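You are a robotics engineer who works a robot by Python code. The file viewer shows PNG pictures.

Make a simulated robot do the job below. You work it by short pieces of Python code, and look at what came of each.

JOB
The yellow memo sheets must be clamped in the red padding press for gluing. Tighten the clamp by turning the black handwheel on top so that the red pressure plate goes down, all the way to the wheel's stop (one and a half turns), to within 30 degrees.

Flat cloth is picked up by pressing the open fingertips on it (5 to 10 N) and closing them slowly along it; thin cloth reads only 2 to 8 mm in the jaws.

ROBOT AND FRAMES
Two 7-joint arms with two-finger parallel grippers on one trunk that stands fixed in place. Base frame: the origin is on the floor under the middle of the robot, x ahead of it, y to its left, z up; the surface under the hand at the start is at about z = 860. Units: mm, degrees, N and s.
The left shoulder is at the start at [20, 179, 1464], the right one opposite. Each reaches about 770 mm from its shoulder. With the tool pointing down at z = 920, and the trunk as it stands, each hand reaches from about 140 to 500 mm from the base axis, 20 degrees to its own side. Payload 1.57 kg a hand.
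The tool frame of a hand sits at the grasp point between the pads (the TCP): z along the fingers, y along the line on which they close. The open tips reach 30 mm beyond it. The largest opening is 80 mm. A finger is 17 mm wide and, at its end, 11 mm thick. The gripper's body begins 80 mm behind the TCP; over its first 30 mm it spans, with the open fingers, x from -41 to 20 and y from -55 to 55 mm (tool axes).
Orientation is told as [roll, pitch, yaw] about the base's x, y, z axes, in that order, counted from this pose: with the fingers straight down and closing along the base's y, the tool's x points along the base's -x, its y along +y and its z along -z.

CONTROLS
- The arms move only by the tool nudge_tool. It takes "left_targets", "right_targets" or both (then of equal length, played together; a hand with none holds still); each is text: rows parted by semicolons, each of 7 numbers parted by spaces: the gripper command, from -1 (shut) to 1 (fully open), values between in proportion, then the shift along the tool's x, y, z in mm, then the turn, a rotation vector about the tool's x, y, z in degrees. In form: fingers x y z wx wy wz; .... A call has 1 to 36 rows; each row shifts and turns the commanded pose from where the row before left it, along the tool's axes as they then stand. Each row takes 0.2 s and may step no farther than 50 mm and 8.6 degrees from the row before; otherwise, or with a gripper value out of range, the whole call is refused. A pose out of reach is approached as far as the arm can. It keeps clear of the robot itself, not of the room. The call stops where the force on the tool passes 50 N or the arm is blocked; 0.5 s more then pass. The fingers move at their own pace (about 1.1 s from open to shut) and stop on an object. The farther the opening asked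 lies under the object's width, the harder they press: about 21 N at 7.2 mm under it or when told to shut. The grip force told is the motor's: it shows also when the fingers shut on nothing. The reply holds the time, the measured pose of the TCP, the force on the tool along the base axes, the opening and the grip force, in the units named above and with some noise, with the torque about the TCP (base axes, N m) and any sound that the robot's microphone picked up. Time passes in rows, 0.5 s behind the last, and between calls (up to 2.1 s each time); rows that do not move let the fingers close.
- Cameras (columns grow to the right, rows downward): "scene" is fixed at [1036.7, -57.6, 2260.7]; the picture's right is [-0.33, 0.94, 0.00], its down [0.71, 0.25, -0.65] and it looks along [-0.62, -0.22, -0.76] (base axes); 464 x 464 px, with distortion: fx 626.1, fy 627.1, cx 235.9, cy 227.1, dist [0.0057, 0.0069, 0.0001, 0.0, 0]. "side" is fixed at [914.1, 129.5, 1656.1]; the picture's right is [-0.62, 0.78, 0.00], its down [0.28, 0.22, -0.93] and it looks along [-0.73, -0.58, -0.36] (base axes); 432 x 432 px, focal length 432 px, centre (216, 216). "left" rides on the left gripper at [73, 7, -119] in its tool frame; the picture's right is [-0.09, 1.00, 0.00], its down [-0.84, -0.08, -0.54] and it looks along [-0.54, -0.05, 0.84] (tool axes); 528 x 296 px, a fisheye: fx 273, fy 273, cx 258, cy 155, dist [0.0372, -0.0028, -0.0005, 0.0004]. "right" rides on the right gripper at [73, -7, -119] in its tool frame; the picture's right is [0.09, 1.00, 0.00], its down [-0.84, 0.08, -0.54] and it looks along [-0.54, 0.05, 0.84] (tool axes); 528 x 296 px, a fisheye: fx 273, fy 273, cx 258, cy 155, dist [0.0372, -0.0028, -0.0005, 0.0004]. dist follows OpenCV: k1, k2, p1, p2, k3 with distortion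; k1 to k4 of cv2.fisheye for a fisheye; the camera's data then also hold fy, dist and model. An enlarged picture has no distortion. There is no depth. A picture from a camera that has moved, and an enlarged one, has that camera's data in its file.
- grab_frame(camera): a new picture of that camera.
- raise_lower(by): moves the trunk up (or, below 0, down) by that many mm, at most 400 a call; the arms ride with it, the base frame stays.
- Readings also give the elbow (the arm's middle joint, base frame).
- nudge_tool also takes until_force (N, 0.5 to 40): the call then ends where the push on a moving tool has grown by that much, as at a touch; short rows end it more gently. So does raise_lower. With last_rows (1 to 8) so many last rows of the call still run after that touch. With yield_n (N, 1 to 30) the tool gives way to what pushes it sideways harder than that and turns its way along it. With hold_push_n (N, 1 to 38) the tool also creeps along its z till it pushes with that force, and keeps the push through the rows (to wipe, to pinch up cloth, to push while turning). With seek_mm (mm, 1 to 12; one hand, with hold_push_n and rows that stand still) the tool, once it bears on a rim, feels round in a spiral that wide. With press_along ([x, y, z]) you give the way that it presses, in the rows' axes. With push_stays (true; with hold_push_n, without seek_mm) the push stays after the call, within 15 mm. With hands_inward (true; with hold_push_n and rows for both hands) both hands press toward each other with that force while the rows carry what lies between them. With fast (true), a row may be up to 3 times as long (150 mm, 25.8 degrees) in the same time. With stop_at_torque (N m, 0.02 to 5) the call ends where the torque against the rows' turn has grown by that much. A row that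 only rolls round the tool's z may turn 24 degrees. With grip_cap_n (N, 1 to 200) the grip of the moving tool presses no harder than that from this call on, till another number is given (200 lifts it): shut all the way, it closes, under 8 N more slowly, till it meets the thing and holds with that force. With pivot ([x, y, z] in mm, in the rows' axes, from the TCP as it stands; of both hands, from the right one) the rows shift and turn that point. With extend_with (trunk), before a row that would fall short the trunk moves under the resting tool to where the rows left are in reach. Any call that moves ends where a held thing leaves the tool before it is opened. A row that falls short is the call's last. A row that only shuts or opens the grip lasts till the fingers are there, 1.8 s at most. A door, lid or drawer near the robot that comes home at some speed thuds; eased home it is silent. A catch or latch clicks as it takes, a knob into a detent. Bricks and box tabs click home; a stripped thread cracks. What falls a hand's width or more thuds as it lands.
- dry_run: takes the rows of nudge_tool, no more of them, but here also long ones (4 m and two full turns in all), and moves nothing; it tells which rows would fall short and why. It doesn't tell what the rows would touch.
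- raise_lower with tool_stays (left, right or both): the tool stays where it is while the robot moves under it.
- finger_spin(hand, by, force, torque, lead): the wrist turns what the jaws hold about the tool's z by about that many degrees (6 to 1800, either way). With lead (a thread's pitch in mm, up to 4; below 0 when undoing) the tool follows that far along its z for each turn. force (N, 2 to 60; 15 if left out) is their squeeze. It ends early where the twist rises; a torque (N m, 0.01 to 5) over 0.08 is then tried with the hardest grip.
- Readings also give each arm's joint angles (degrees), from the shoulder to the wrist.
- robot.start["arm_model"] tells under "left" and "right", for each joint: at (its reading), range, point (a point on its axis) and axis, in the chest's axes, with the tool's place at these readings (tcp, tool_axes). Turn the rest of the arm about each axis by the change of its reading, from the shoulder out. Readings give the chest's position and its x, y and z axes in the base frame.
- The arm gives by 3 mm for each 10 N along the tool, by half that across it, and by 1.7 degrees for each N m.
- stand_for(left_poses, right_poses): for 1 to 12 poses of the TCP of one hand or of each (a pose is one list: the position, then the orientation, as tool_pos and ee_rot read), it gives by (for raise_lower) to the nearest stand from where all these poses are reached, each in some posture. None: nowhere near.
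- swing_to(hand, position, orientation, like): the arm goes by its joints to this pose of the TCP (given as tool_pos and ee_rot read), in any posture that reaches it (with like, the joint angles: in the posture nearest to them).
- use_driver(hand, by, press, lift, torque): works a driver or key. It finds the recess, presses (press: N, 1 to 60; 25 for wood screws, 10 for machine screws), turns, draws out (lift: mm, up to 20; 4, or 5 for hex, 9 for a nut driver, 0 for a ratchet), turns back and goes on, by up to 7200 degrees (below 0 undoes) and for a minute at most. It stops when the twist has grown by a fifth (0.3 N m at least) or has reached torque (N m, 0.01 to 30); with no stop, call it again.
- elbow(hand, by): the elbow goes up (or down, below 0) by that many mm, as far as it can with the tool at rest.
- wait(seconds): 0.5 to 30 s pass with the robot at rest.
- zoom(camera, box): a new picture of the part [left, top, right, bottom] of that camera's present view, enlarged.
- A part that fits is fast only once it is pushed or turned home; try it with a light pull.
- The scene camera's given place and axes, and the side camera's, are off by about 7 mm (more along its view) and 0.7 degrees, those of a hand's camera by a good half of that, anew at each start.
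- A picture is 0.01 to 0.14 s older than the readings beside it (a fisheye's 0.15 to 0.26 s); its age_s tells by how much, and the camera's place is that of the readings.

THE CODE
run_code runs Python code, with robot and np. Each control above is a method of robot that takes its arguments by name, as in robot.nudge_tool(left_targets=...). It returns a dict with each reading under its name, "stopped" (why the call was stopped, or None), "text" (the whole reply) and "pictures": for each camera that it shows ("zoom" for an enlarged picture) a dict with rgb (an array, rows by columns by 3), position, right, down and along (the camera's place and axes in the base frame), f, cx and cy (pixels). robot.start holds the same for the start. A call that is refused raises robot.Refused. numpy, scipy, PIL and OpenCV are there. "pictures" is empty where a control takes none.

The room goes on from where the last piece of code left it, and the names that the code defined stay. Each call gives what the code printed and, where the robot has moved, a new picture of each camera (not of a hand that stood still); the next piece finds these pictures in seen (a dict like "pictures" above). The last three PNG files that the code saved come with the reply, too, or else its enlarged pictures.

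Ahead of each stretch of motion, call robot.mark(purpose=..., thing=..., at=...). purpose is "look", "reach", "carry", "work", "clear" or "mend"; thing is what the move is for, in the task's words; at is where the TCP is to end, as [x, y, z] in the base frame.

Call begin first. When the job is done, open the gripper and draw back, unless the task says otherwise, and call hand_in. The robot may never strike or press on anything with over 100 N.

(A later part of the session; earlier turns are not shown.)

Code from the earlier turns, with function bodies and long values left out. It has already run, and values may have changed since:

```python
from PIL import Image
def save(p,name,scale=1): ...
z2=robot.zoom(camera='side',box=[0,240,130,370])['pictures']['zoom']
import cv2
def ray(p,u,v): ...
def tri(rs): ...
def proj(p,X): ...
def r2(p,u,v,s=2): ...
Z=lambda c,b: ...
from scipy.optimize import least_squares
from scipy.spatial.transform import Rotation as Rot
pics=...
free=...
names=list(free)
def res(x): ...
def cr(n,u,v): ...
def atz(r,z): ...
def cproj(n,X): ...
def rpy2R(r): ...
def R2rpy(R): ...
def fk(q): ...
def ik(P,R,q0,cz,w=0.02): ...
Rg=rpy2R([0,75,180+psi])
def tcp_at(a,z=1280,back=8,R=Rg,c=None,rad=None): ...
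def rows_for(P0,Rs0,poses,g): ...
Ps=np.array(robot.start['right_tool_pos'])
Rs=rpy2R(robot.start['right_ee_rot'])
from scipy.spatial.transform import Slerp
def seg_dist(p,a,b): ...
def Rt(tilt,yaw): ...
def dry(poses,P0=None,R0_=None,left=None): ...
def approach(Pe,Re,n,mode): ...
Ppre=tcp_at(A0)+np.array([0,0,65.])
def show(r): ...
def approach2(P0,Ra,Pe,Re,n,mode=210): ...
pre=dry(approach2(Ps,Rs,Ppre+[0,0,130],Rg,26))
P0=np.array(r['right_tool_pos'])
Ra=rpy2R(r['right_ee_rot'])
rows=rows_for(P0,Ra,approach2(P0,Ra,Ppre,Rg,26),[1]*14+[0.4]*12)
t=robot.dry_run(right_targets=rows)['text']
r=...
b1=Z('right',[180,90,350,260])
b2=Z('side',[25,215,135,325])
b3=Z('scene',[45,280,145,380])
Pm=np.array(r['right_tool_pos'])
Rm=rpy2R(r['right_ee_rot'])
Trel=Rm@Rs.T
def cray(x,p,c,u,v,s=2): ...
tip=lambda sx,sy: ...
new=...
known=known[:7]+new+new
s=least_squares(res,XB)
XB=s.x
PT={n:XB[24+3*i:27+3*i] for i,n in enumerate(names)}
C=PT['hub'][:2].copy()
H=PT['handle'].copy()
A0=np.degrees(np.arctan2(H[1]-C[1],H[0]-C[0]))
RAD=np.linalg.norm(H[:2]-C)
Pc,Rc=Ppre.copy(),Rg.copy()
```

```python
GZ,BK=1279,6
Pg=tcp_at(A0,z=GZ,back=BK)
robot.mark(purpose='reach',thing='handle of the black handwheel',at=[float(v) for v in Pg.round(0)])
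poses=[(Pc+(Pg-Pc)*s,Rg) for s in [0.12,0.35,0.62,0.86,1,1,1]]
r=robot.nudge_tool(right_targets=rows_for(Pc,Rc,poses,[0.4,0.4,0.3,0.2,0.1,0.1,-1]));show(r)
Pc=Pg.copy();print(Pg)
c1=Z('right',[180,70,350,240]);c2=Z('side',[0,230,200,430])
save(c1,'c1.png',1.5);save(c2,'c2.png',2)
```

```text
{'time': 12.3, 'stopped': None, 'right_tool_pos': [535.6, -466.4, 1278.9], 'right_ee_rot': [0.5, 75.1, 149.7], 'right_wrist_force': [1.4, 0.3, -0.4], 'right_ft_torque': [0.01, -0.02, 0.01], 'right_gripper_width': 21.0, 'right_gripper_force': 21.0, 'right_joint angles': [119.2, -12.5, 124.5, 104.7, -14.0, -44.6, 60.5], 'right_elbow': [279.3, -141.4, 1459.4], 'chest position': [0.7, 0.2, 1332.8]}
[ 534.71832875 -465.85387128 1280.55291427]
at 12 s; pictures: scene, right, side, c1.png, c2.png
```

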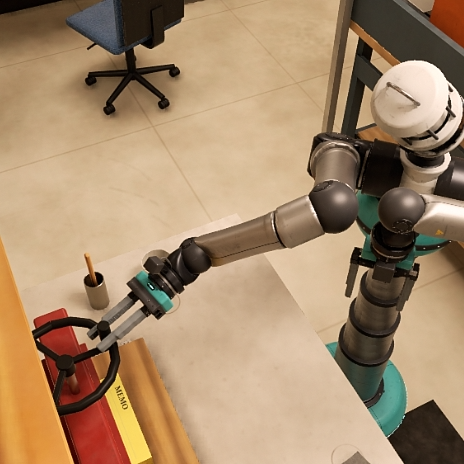

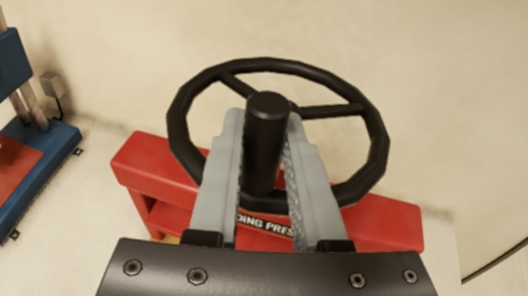

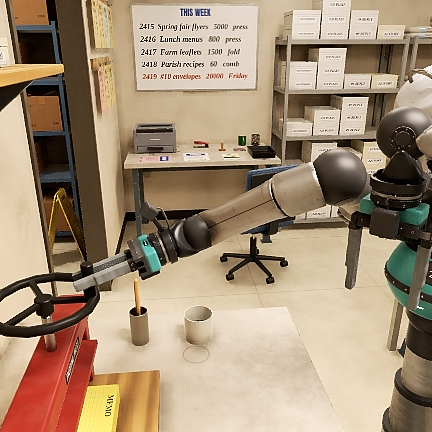

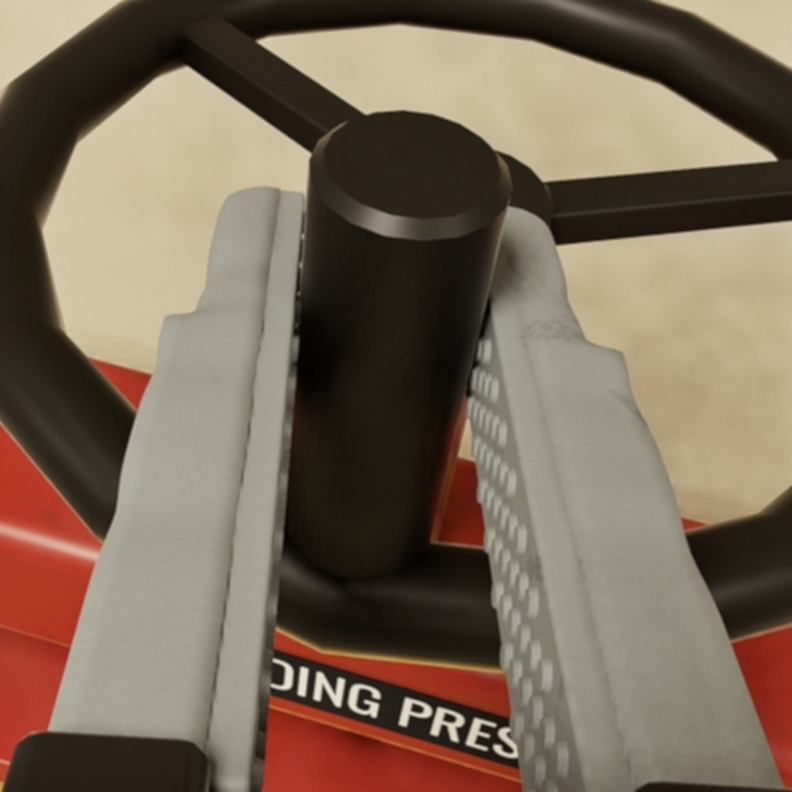

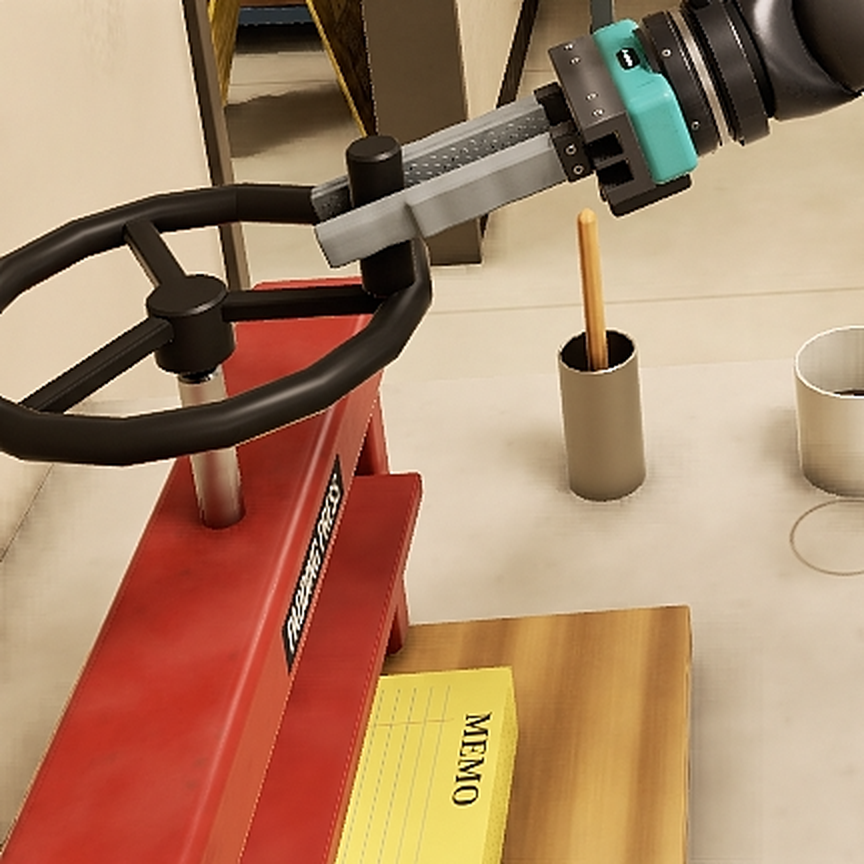

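```python
robot.mark(purpose='work',thing='black handwheel',at=[float(v) for v in tcp_at(A0-540,z=GZ,back=BK).round(0)])
ks=[2,5,9,13,17,21,25,30]
poses=[(tcp_at(A0-k,z=GZ,back=BK),Rg) for k in ks]
r=robot.nudge_tool(right_targets=rows_for(Pc,Rc,poses,-1),until_force=25);print(r['text'])
print(poses[-1][0])
if r['stopped'] is None: Pc=poses[-1][0].copy();K=ks[-1]
c1=Z('right',[180,70,350,240]);c2=Z('side',[0,230,200,430])
save(c1,'c1.png',1.5);save(c2,'c2.png',2)
```

```text
time: 14.5
left_tool_pos: [337.7, -30.7, 1341.1]
left_ee_rot: [0.1, 0.0, 0.1]
left_wrist_force: [-0.2, -0.8, 0.7]
left_ft_torque: [-0.03, 0.0, -0.01]
left_gripper_width: 80.2
left_gripper_force: 0.0
left_joint angles: [124.5, 14.2, -90.2, 89.5, 123.5, -98.0, 77.8]
left_elbow: [259.7, 221.2, 1498.8]
right_tool_pos: [568.5, -447.7, 1279.6]
right_ee_rot: [0.0, 75.1, 148.6]
right_wrist_force: [-3.4, -1.8, -0.1]
right_ft_torque: [0.01, 0.0, -0.07]
right_gripper_width: 21.3
right_gripper_force: 21.4
right_joint angles: [117.4, -15.0, 125.6, 98.5, -11.5, -36.9, 61.6]
right_elbow: [282.2, -124.3, 1451.6]
right joints allow a turn about the tool's z of: [140.0, 0.0]
trunk travel left (down, up): [-388.0, 182.0]
chest position: [0.1, -0.1, 1332.8]
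chest axes: [[1.0, 0.0, 0.0004], [0.0, 1.0, 0.0001], [-0.0004, -0.0001, 1.0]]
[ 571.10713297 -444.27774786 1280.55291427]
at 15 s; pictures: scene, right, side, c1.png, c2.png
```

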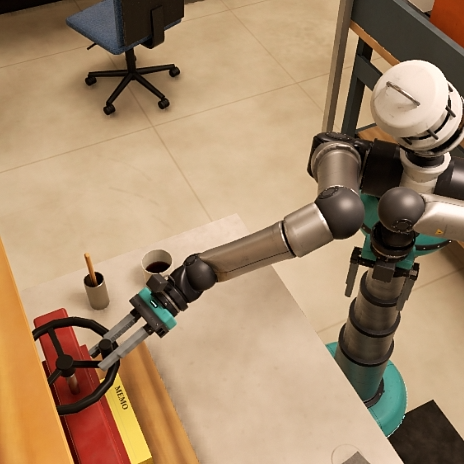

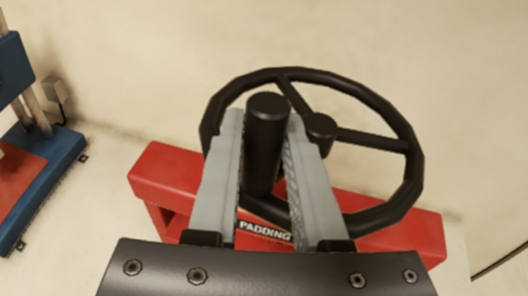

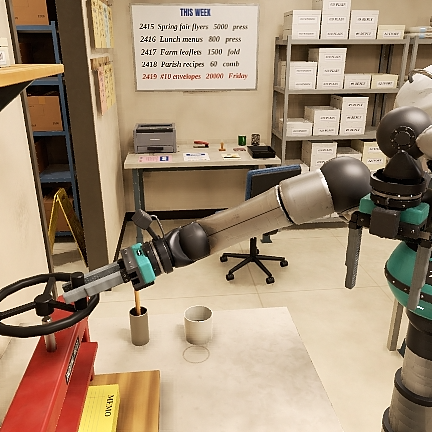

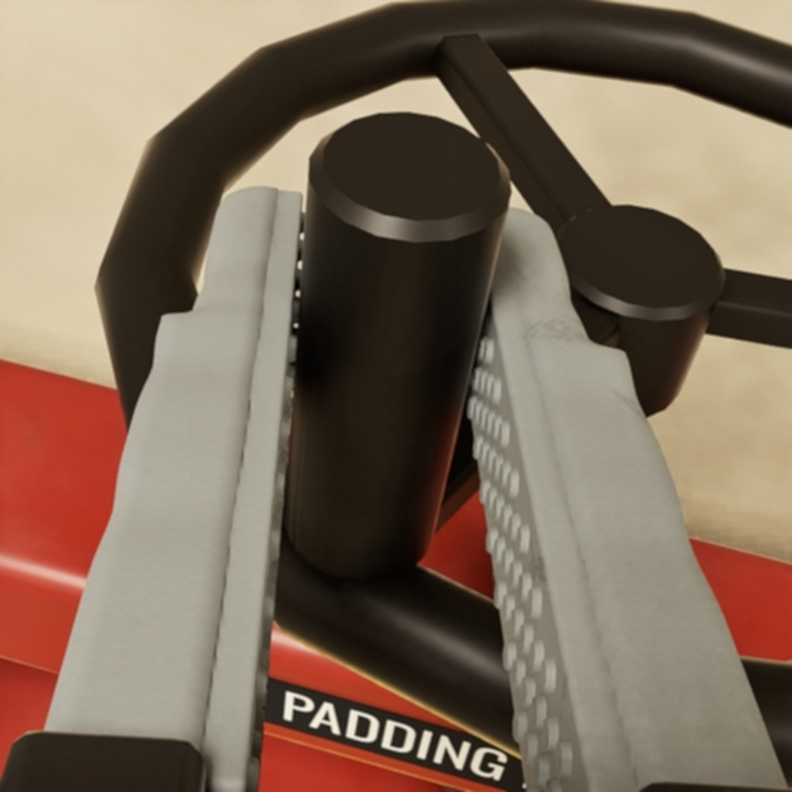

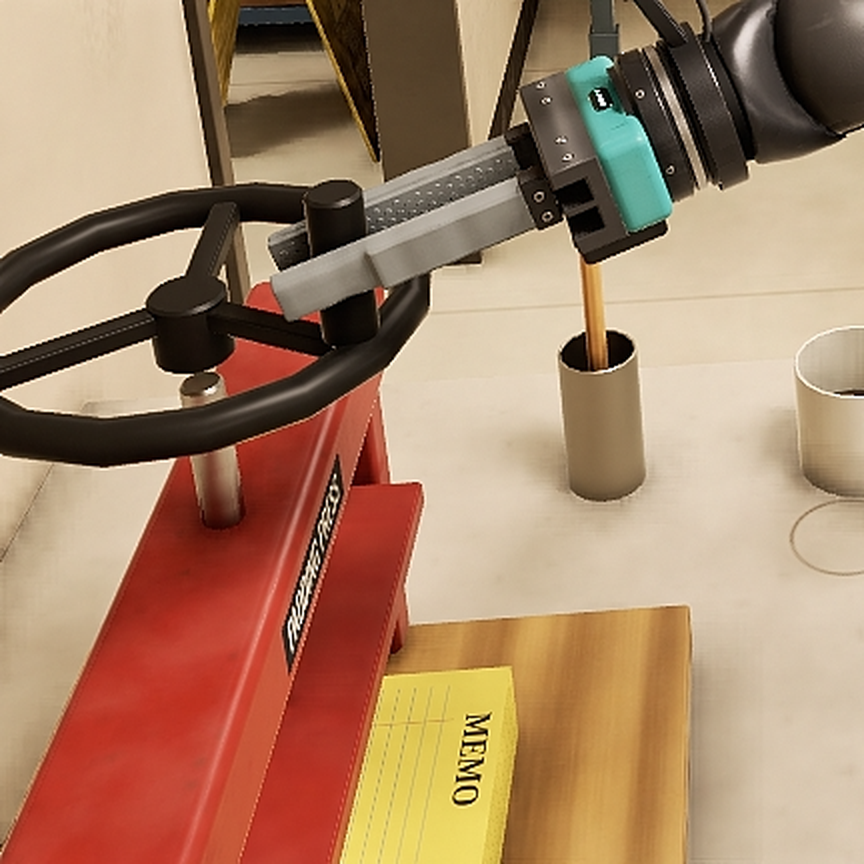

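```python
def shift(pa,pb,box,m=30):
    A=cv2.cvtColor(np.asarray(pa['rgb']).astype(np.uint8),cv2.COLOR_RGB2GRAY);B=cv2.cvtColor(np.asarray(pb['rgb']).astype(np.uint8),cv2.COLOR_RGB2GRAY)
    A=cv2.resize(A,None,fx=4,fy=4,interpolation=cv2.INTER_CUBIC);B=cv2.resize(B,None,fx=4,fy=4,interpolation=cv2.INTER_CUBIC)
    l,t,rr,b=[2*v for v in box];m*=2
    res_=cv2.matchTemplate(B[t-m:b+m,l-m:rr+m],A[t:b,l:rr],cv2.TM_CCOEFF_NORMED)
    _,mx,_,loc=cv2.minMaxLoc(res_);return (loc[0]-m)/2,(loc[1]-m)/2,round(mx,3)
def z_on(p,c,u,v,xy,s=2):
    o,d=cray(XB,p,c,u,v,s);t=((np.array(xy)-o[:2])@d[:2])/(d[:2]@d[:2]);return round(o[2]+t*d[2],1)
d2=Z('side',[0,240,130,370]);save(d2,'d2.png',2)
d1=Z('scene',[0,290,150,440]);save(d1,'d1.png',2)
print('hub',shift(z2,d2,(222,360,250,410)),'plate',shift(z2,d2,(610,645,665,700)))
sx,sy,_=shift(z2,d2,(610,645,665,700))
print(z_on(z2,1,645,661,PT['plate'][:2]),z_on(d2,1,645+sx,661+sy,PT['plate'][:2]))
d3=Z('left',[0,100,190,290]);save(d3,'d3.png',2)
```

```text
hub (0.0, 0.0, 0.754) plate (2.0, 15.0, 0.988)
1029.5 1023.2
at 15 s; pictures: d2.png, d1.png, d3.png
```

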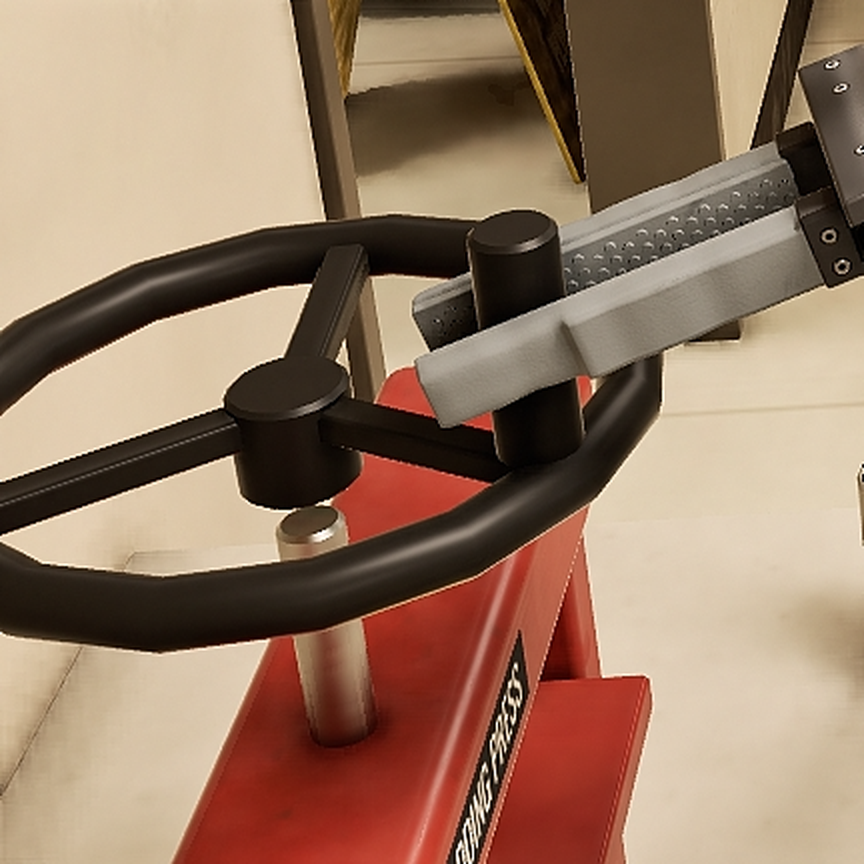

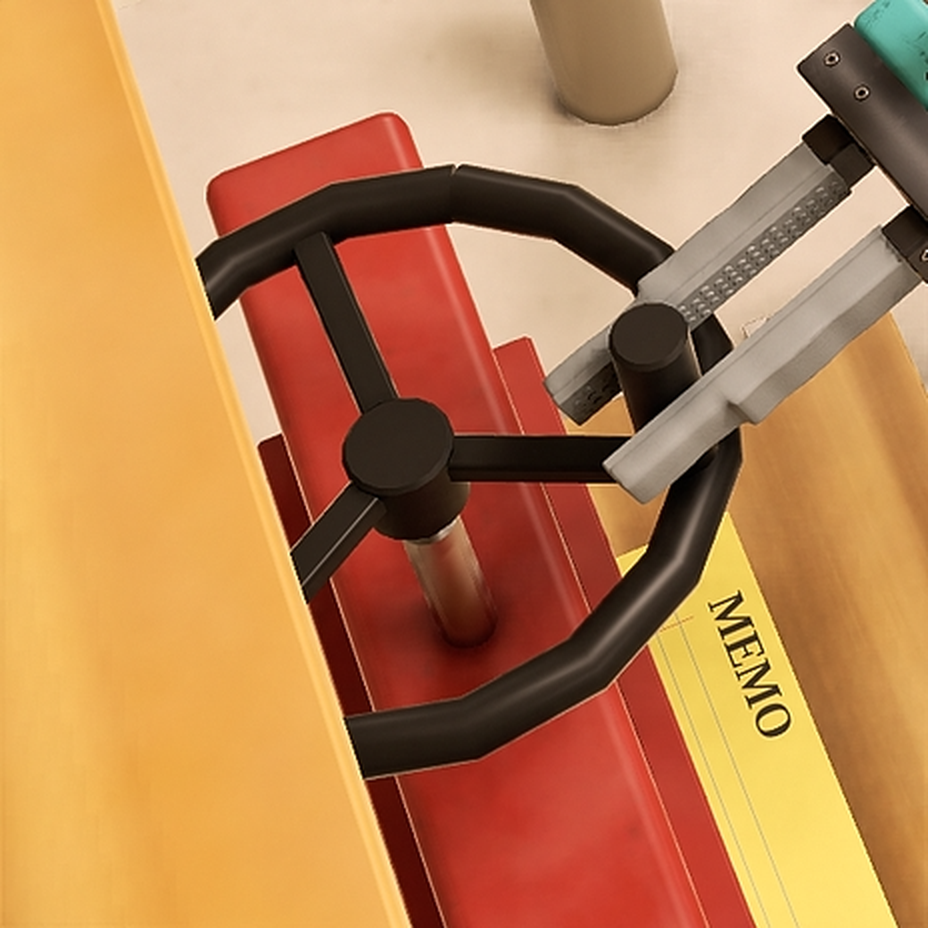

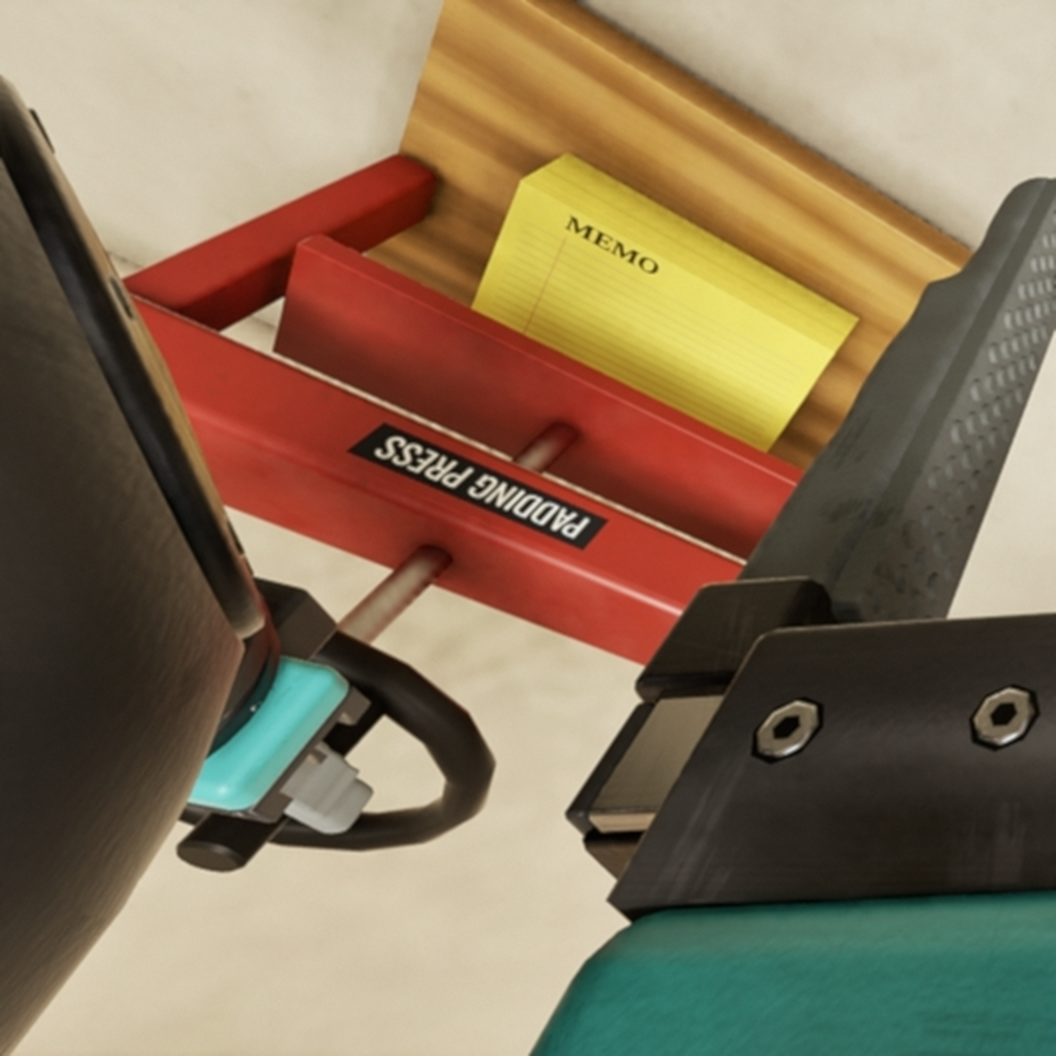

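```python
def arc(k0,k1,n,ramp=3):
    v=np.minimum(np.minimum(np.arange(1,n+1),np.arange(n,0,-1)),ramp).astype(float)
    return k0+(k1-k0)*np.cumsum(v)/v.sum()
def state(r):
    P=np.array(r['right_tool_pos'])+BK*rpy2R(r['right_ee_rot'])[:,2];d=P[:2]-C;a=np.degrees(np.arctan2(d[1],d[0]))
    er=d/np.linalg.norm(d);et=np.array([er[1],-er[0]]);F=np.array(r['right_wrist_force'])
    print('turned mod 360: %.1f  radius %.1f  F tang %.1f rad %.1f z %.1f'%((A0-a)%360,np.linalg.norm(d),F[:2]@et,F[:2]@er,F[2]))
ks=arc(K,250,22)
poses=[(tcp_at(A0-k,z=GZ,back=BK),Rg) for k in ks]
t=dry(poses,Pc,Rc);print(t);assert t.startswith('every')
robot.mark(purpose='work',thing='black handwheel',at=[float(v) for v in poses[-1][0].round(0)])
r=robot.nudge_tool(right_targets=rows_for(Pc,Rc,poses,-1));print(r['text']);state(r)
print(poses[-1][0])
if r['stopped'] is None: Pc=poses[-1][0].copy();K=ks[-1]
c2=Z('side',[0,230,200,430]);save(c2,'c2.png',2)
```

```text
every row is in reach
time: 19.3
left_tool_pos: [338.9, -30.6, 1342.0]
left_ee_rot: [0.1, 0.1, 0.0]
left_wrist_force: [0.5, -0.4, 0.7]
left_ft_torque: [0.0, 0.01, 0.02]
left_gripper_width: 80.2
left_gripper_force: 0.1
left_joint angles: [124.4, 14.2, -90.2, 89.6, 123.5, -98.0, 77.8]
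left_elbow: [259.7, 221.2, 1498.8]
right_tool_pos: [562.5, -598.3, 1278.1]
right_ee_rot: [0.0, 75.1, 149.0]
right_wrist_force: [5.8, -1.8, -2.8]
right_ft_torque: [0.01, -0.01, -0.16]
right_gripper_width: 21.3
right_gripper_force: 20.9
right_joint angles: [111.0, 10.8, 118.6, 73.4, -27.7, -39.6, 72.5]
right_elbow: [288.3, -257.6, 1423.4]
right joints allow a turn about the tool's z of: [140.0, -360.0]
trunk travel left (down, up): [-388.0, 182.0]
chest position: [1.5, -1.9, 1334.3]
chest axes: [[1.0, 0.0, -0.0009], [0.0, 1.0, 0.0005], [0.0009, -0.0005, 1.0]]
turned mod 360: 247.8  radius 81.3  F tang -6.1 rad -0.5 z -2.8
[ 559.49750026 -597.43317674 1280.55291427]
at 19 s; pictures: scene, right, side, c2.png
```

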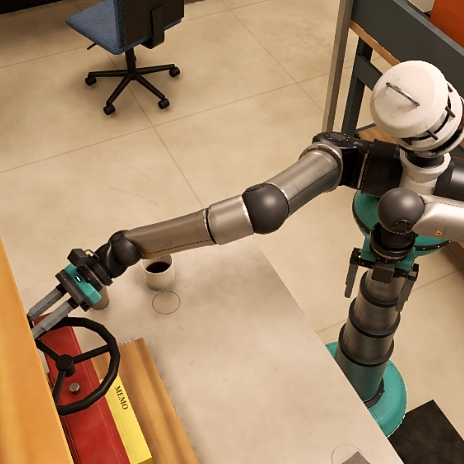

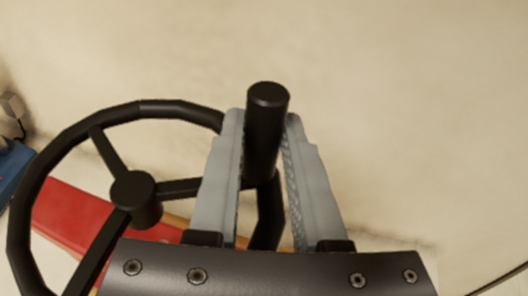

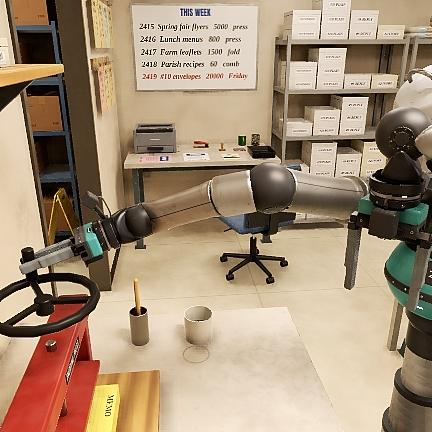

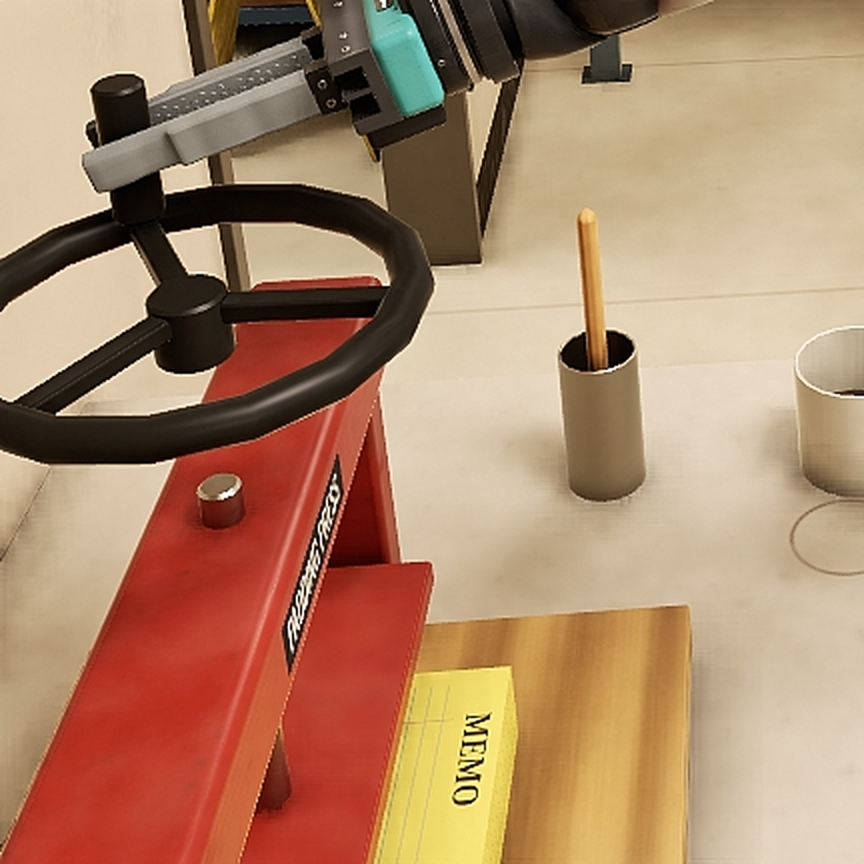

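```python
e1=Z('right',[180,70,350,240]);save(e1,'e1.png',2)
e2=Z('side',[0,215,110,325]);save(e2,'e2.png',2)
e3=Z('left',[0,100,190,290]);save(e3,'e3.png',2)
print('plate z',z_on(c2,1,431,563,PT['plate'][:2]),'start',z_on(c2,1,420,474,PT['plate'][:2]),'memo',z_on(c2,1,511,667,PT['memo'][:2]))
rmid=r
```

```text
plate z 970.4 start 1028.9 memo 940.5
at 19 s; pictures: e1.png, e2.png, e3.png
```

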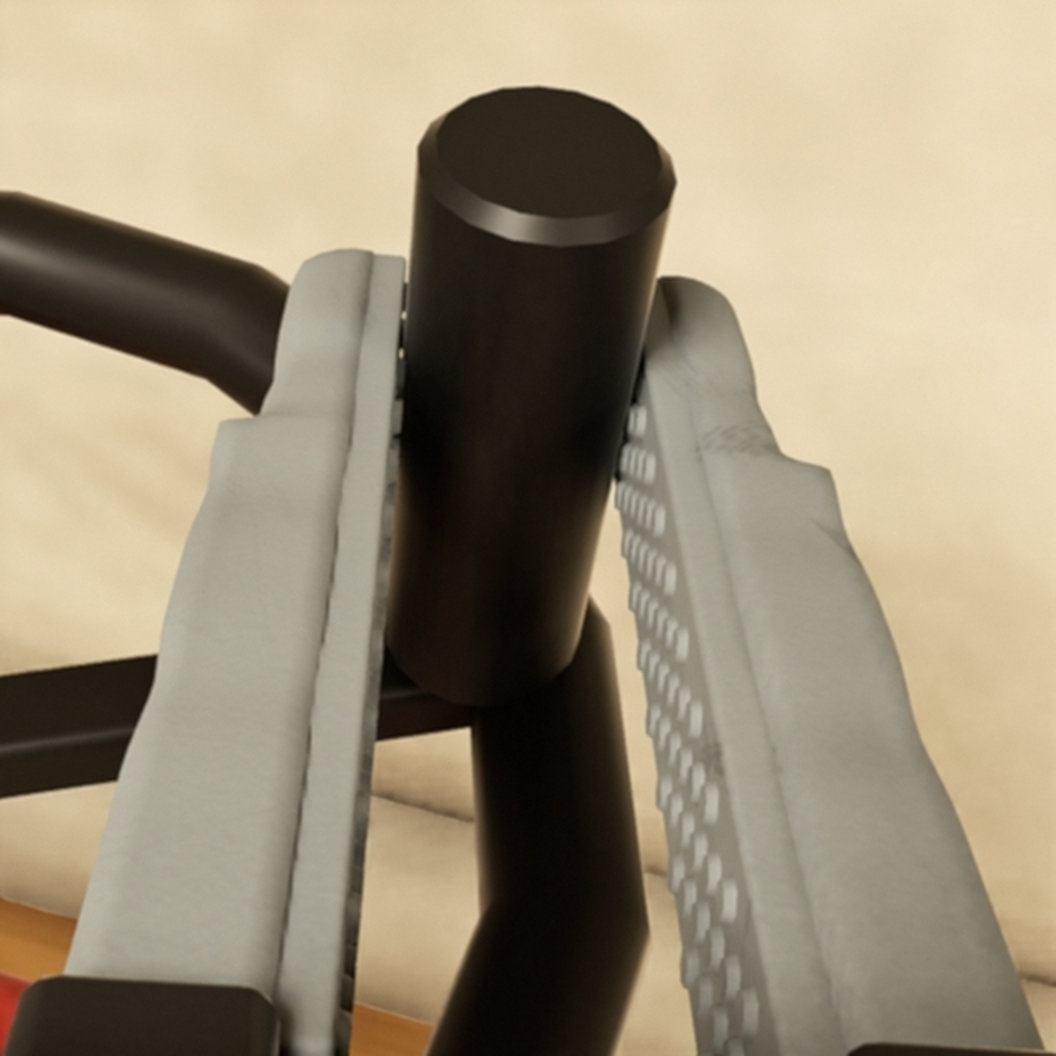

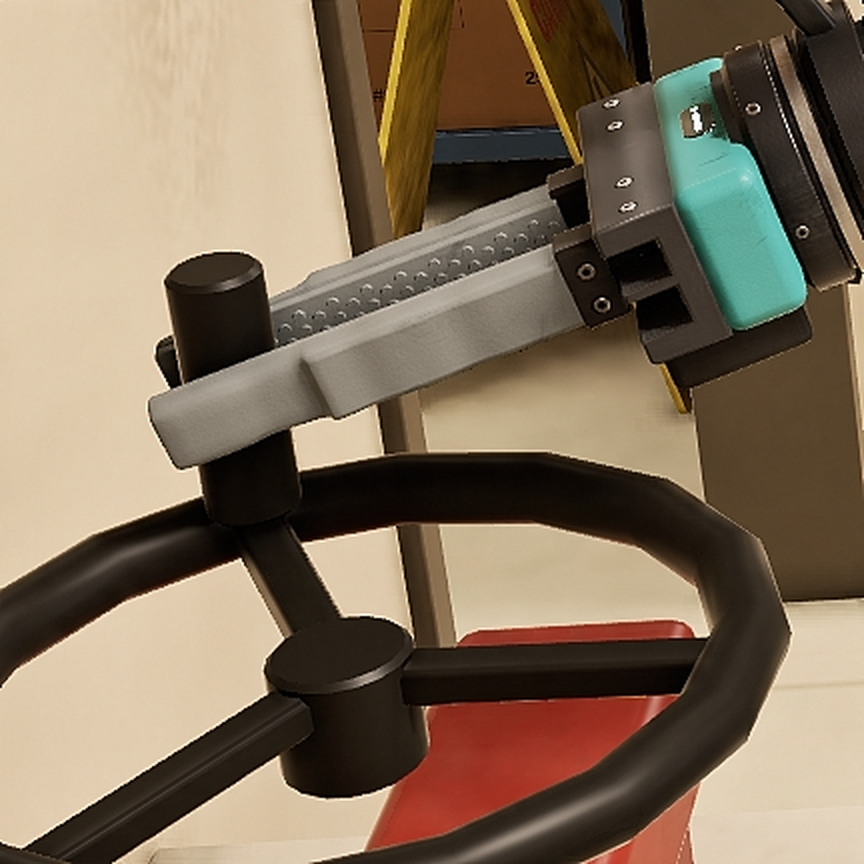

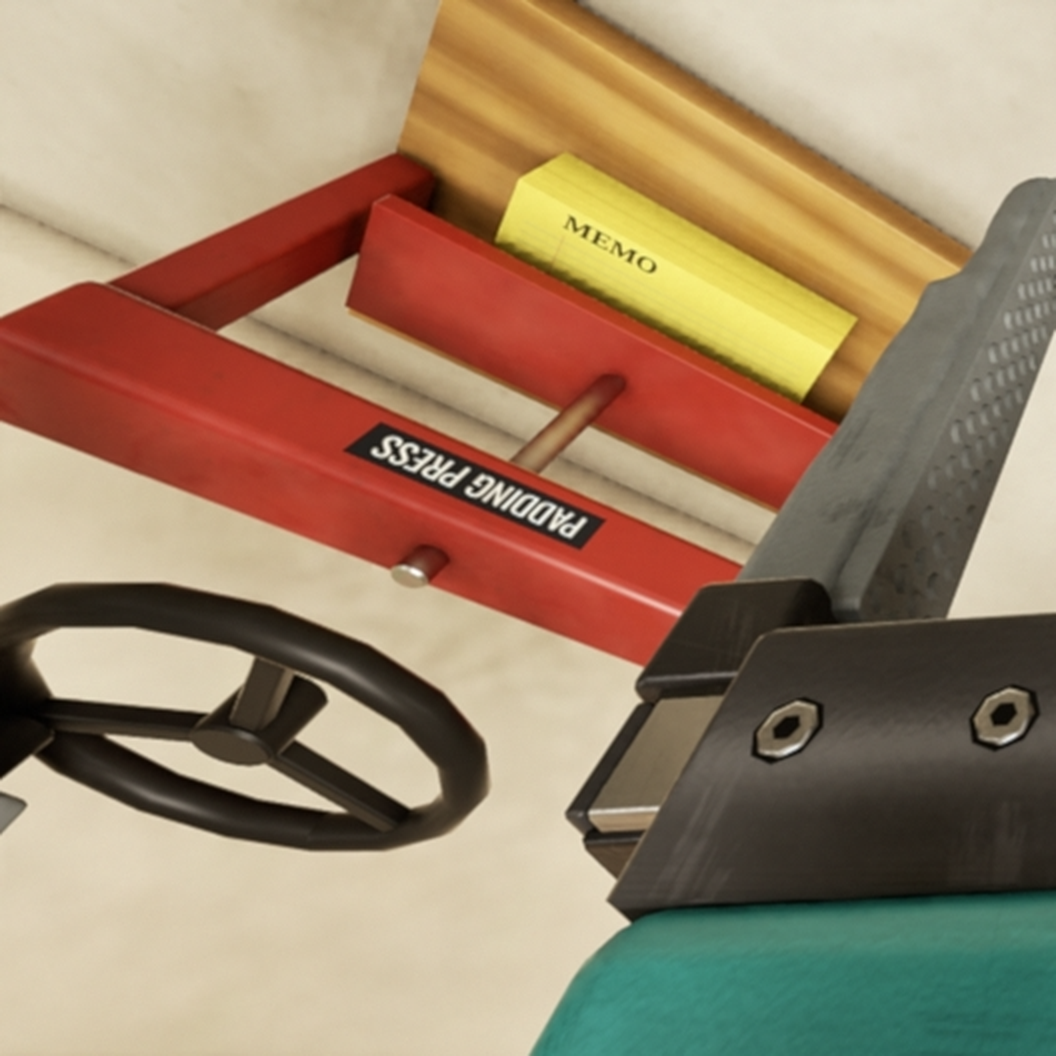

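```python
def hand_ray(p,Rtool,u,v,s=2):
    o,d=ray(p,(u+.5)/s-.5,(v+.5)/s-.5);T=Rtool@Rs.T
    return o+T@XB[18:21],Rot.from_rotvec(T@np.radians(XB[21:24])).apply(d)
def in_jaws(r,X):
    P=np.array(r['right_tool_pos']);R=rpy2R(r['right_ee_rot']);h=R[:2,2]
    return round((X[:2]-P[:2])@h/(h@h),1),round((X[:2]-P[:2])@R[:2,1],1)
ang=lambda X:(round((A0-np.degrees(np.arctan2(X[1]-C[1],X[0]-C[0])))%360,1),round(np.linalg.norm(X[:2]-C),1))
Xh=atz(hand_ray(e1,rpy2R(r['right_ee_rot']),547,153),H[2]);Xs=atz(cray(XB,e2,1,213,269),H[2])
print(Xh,in_jaws(r,Xh),ang(Xh));print(Xs,in_jaws(r,Xs),ang(Xs))
def topview(p,u,v,s,z=H[2]-1.5,half=15,n=600):
    X=atz(ray(p,(u+.5)/s-.5,(v+.5)/s-.5),H[2])
    g=np.linspace(-half,half,n);gx,gy=np.meshgrid(g,-g)
    W=np.stack([X[0]+gx,X[1]+gy,np.full_like(gx,z)],-1)-p['position']
    mx=(p['cx']+p['f']*(W@p['right'])/(W@p['along'])).astype(np.float32);my=(p['cy']+p['f']*(W@p['down'])/(W@p['along'])).astype(np.float32)
    im=cv2.remap(np.asarray(p['rgb']).astype(np.uint8),mx,my,cv2.INTER_CUBIC)
    im=(255*np.clip(im/140.,0,1)**0.6).astype(np.uint8)
    for a in np.radians(np.arange(0,360,10)):
        cv2.circle(im,(int(n/2+n*.43*np.cos(a)),int(n/2-n*.43*np.sin(a))),2,(0,255,0),-1)
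    return im
Image.fromarray(np.hstack([topview(b1,486,554,2),topview(c1,409,164,1.5),topview(e1,547,153,2)])).save('tops.png')
```

```text
[ 574.99941367 -605.91297354 1304.39945563] (np.float64(15.1), np.float64(0.1)) (np.float64(241.8), np.float64(83.3))
[ 573.24144258 -605.60485092 1304.39945563] (np.float64(13.4), np.float64(0.7)) (np.float64(243.0), np.float64(83.5))
at 19 s; pictures: tops.png
```

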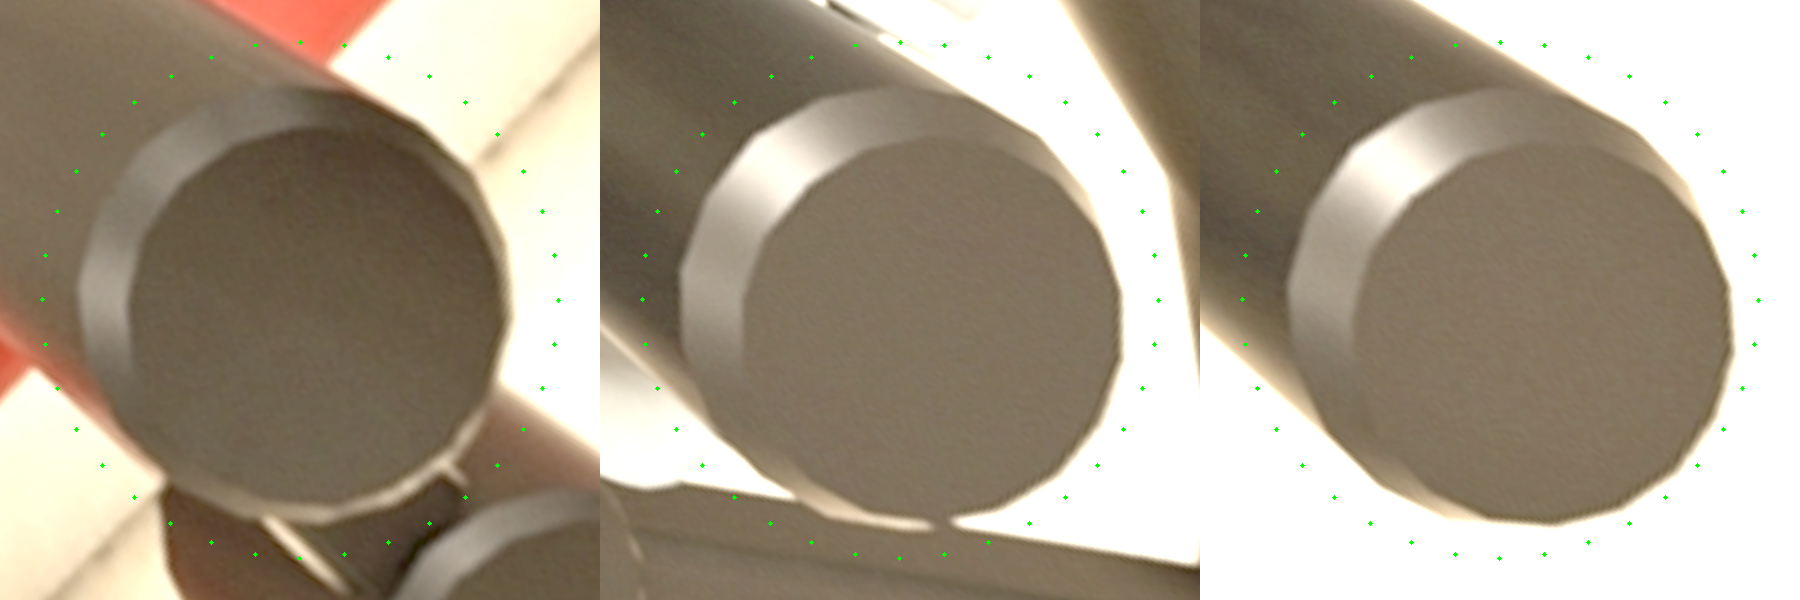

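```python
uz=Rg[:2,2]/np.linalg.norm(Rg[:2,2]);ul=np.array([-uz[1],uz[0]])
def hpos(k): a=np.radians(A0-k);return C+RAD*np.array([np.cos(a),np.sin(a)])
def sim(path,k,s,Fr,mu,N,ky=1.2,kz=3.3,rh=10.7):
    out=[]
    for P in path:
        dk=np.linspace(-1,4,251)[:,None];ds=np.linspace(-2,2,201)[None,:]
        ds=np.concatenate([ds+0*dk,rh*np.radians(dk),-rh*np.radians(dk)],1)
        a=np.radians(A0-k-dk);hx=C[0]+RAD*np.cos(a)-P[0];hy=C[1]+RAD*np.sin(a)-P[1]
        ez=hx*uz[0]+hy*uz[1]-(s+ds);ey=hx*ul[0]+hy*ul[1]
        Fy=out[-1][2] if out else 0.
        NL=max(N+Fy/2,Fy,0);NR=max(N-Fy/2,-Fy,0);w=np.radians(dk)
        E=.5*kz*ez**2+.5*ky*ey**2+Fr(k)*RAD*abs(w)+mu*NL*abs(ds+rh*w)+mu*NR*abs(ds-rh*w)
        i,j=np.unravel_index(E.argmin(),E.shape);k+=dk[i,0];s+=ds[i,j]
        out.append((k,s,ky*ey[i,0],kz*ez[i,j]))
    return np.array(out)
for mu,N in [(.53,21),(1,10.5),(1,21)]:
    o=sim([tcp_at(A0-k,back=6)[:2] for k in np.arange(0,251)],0,5.8,lambda k:4+k/120,mu,N)
    print(mu,N,'past: end',o[-1].round(1),'smin',o[:,1].min().round(1),'Fmax',np.hypot(o[:,2],o[:,3]).max().round(1))
    for F1 in [6,12]:
        Fr=lambda k:6+(F1-6)*np.clip((k-242)/150,0,1)
        o=sim([tcp_at(A0-k,back=6)[:2] for k in np.arange(250,530)],242,14.5,Fr,mu,N)
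        print('   F',F1,'go on as is: s',o[:,1].min().round(1),o[:,1].max().round(1),'Fmax',np.hypot(o[:,2],o[:,3]).max().round(1))
        for prof in ([(242,-3),(250,1),(310,11),(385,15),(490,-4),(530,3)],[(242,-3),(250,1),(305,8),(385,14),(485,0),(530,5)]):
            pk,pv=zip(*prof)
            o=sim([tcp_at(A0-k,back=np.interp(k,pk,pv))[:2] for k in np.arange(242,530)],242,-3,Fr,mu,N)
            print('        reseat: s',o[:,1].min().round(1),o[:,1].max().round(1),'Fmax',np.hypot(o[:,2],o[:,3]).max().round(1),o[-1].round(1))
```

```text
0.53 21 past: end [242.4  14.1   2.3   7.8] smin -15.2 Fmax 34.6
   F 6 go on as is: s -13.5 25.5 Fmax 33.8
        reseat: s -10.4 14.8 Fmax 24.8 [524.8  -4.    7.2  22.2]
        reseat: s -10.3 13.7 Fmax 27.3 [524.8  -2.    7.3  22.2]
   F 12 go on as is: s -14.4 26.0 Fmax 39.6
        reseat: s -12.7 15.3 Fmax 32.5 [519.7  -4.5  15.9  22.3]
        reseat: s -13.0 14.3 Fmax 35.3 [519.7  -2.5  15.9  22.2]
1 10.5 past: end [242.2  14.4   2.4   7.7] smin -15.9 Fmax 46.6
   F 6 go on as is: s -16.0 27.8 Fmax 48.2
        reseat: s -10.0 15.7 Fmax 26.3 [524.4  -3.6   7.9  21. ]
        reseat: s -10.3 14.7 Fmax 29.5 [524.4  -1.6   7.9  21. ]
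   F 12 go on as is: s -16.8 28.3 Fmax 59.7
        reseat: s -12.0 16.3 Fmax 38.2 [518.9  -4.3  17.3  21. ]
        reseat: s -12.5 15.4 Fmax 44.5 [518.9  -2.3  17.3  21. ]
1 21 past: end [245.8   8.6   1.1  10.3] smin -17.3 Fmax 54.0
   F 6 go on as is: s -10.5 27.9 Fmax 53.3
        reseat: s -11.0 16.1 Fmax 34.9 [522.5  -7.4  11.2  33. ]
        reseat: s -11.4 15.3 Fmax 40.4 [522.8  -7.   10.6  38.4]
   F 12 go on as is: s -11.4 28.3 Fmax 56.5
        reseat: s -12.7 16.6 Fmax 46.2 [514.7 -10.8  24.3  39.2]
        reseat: s -13.2 15.8 Fmax 51.5 [514.2  -9.8  25.2  42. ]
at 19 s; pictures: none, as the robot has not moved
```

```python
def cmd(k,Fr=7,prof=((242,-3),(250,-3),(332,12),(425,14),(512,-2),(600,-2))):
    pk,pv=zip(*prof);s=np.interp(k,pk,pv)
    a=np.radians(A0-k);et=np.array([np.sin(a),-np.cos(a)])
    F=Fr*et
    D=(k-256.5+90)%180-90          # angle past the point where the pull lies along the fingers
    F=F+np.array([np.cos(a),np.sin(a)])*Fr*np.interp(D,[-90,-50,-10,10,90],[0,0,.9,0,0])
    xy=hpos(k)-s*uz+uz*(F@uz)/3.3+ul*(F@ul)/1.3
    return np.array([xy[0],xy[1],Pc[2]])
for mu,N in [(.53,21),(1,10.5)]:
    for F1 in [6,9,14]:
        Fr=lambda k:6+(F1-6)*np.clip((k-242)/200,0,1)
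        o=sim([cmd(k)[:2] for k in np.arange(242,541)],242,-3,Fr,mu,N)
        print(mu,F1,'s',o[:,1].min().round(1),o[:,1].max().round(1),'Fmax',np.hypot(o[:,2],o[:,3]).max().round(1),o[-1].round(1))
Pm=np.array(r['right_tool_pos'])
Pseat=np.array([*(Xh[:2]+3*uz),Pc[2]]);print(Pc,Pseat,Rg.T@(Pseat-Pc),cmd(242),cmd(246))
print(dry([(Pseat,Rg)]+[(cmd(k),Rg) for k in np.linspace(242,560,35)],Pc,Rc))
```

```text
0.53 6 s -7.8 14.5 Fmax 17.5 [538.9  -2.5   8.2   4.4]
0.53 9 s -10.3 14.8 Fmax 22.4 [537.3  -2.6  10.8   6.3]
0.53 14 s -12.8 15.1 Fmax 29.7 [536.3  -6.   12.5  18.3]
1 6 s -5.5 15.5 Fmax 14.2 [539.4  -3.6   7.3   7.4]
1 9 s -8.5 15.8 Fmax 22.2 [537.8  -3.9   9.9  10.1]
1 14 s -11.6 16.2 Fmax 33.2 [535.8  -5.9  13.4  18.4]
[ 559.49750026 -597.43317674 1280.55291427] [ 577.57395897 -607.45301136 1280.55291427] [ 5.34630303 -0.68063726 19.95267456] [ 573.50871806 -609.80877869 1280.55291427] [ 567.90749769 -608.10652671 1280.55291427]
every row is in reach
at 19 s; pictures: scene, side
```

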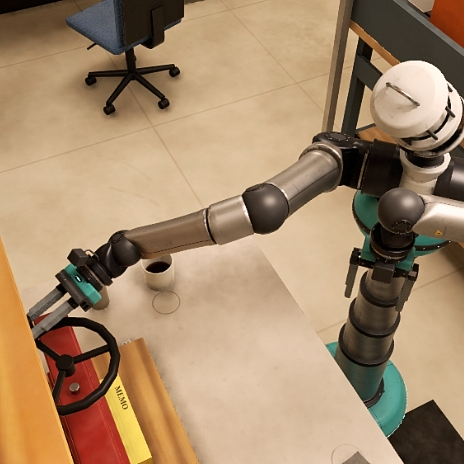

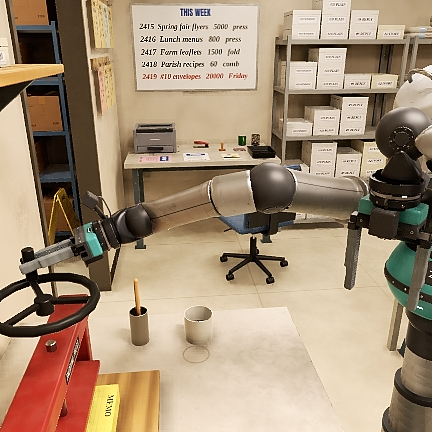

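```python
robot.mark(purpose='mend',thing='handle of the black handwheel',at=[float(v) for v in Pseat.round(0)])
poses=[(Pc,Rg),((Pc+Pseat)/2,Rg),(Pseat,Rg),(Pseat,Rg),(Pseat,Rg)]
r=robot.nudge_tool(right_targets=rows_for(Pc,Rc,poses,[-.3,-.3,-.3,-.3,-1]));show(r)
assert r['stopped'] is None and 18<r['right_gripper_width']<24
Pc=Pseat.copy();K=243
ks=arc(K,385,19)
poses=[(cmd(k),Rg) for k in ks]
t=dry(poses,Pc,Rc);print(t);assert t.startswith('every')
robot.mark(purpose='work',thing='black handwheel',at=[float(v) for v in poses[-1][0].round(0)])
r=robot.nudge_tool(right_targets=rows_for(Pc,Rc,poses,-1));print(r['text']);BK=13;state(r)
print(poses[-1][0])
if r['stopped'] is None: Pc=poses[-1][0].copy();K=ks[-1]
e1=Z('right',[180,70,350,240]);save(e1,'e1.png',2)
c2=Z('side',[0,230,200,430]);save(c2,'c2.png',2)
```

```text
{'time': 21.9, 'stopped': None, 'right_tool_pos': [579.6, -608.3, 1277.5], 'right_ee_rot': [0.2, 75.0, 149.2], 'right_wrist_force': [0.3, -0.4, 0.3], 'right_ft_torque': [-0.02, -0.07, 0.0], 'right_gripper_width': 21.0, 'right_gripper_force': 21.2, 'right_joint angles': [109.2, 14.2, 119.6, 64.9, -30.7, -35.4, 75.6], 'right_elbow': [284.3, -274.1, 1409.5], 'chest position': [-0.2, -0.0, 1334.6]}
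every row is in reach
time: 27.7
left_tool_pos: [337.1, -31.2, 1340.8]
left_ee_rot: [0.1, 0.0, 0.0]
left_wrist_force: [-0.8, -0.4, -1.0]
left_ft_torque: [0.02, 0.02, 0.02]
left_gripper_width: 80.2
left_gripper_force: 0.1
left_joint angles: [124.4, 14.2, -90.2, 89.6, 123.5, -98.0, 77.8]
left_elbow: [259.7, 221.2, 1498.8]
right_tool_pos: [559.4, -440.3, 1279.0]
right_ee_rot: [-0.1, 74.9, 148.8]
right_wrist_force: [-2.9, -1.7, 0.6]
right_ft_torque: [-0.03, 0.07, -0.1]
right_gripper_width: 21.7
right_gripper_force: 21.1
right_joint angles: [57.7, -13.5, 49.1, 101.6, -18.9, -59.5, 145.5]
right_elbow: [275.0, -130.2, 1199.2]
right joints allow a turn about the tool's z of: [50.0, -360.0]
trunk travel left (down, up): [-388.0, 182.0]
chest position: [0.1, -0.4, 1334.7]
chest axes: [[1.0, 0.0, 0.0002], [0.0, 1.0, 0.0005], [-0.0002, -0.0005, 1.0]]
turned mod 360: 26.2  radius 84.0  F tang -3.3 rad -0.6 z 0.6
[ 561.32683916 -439.78840421 1280.55291427]
at 28 s; pictures: scene, right, side, e1.png, c2.png
```

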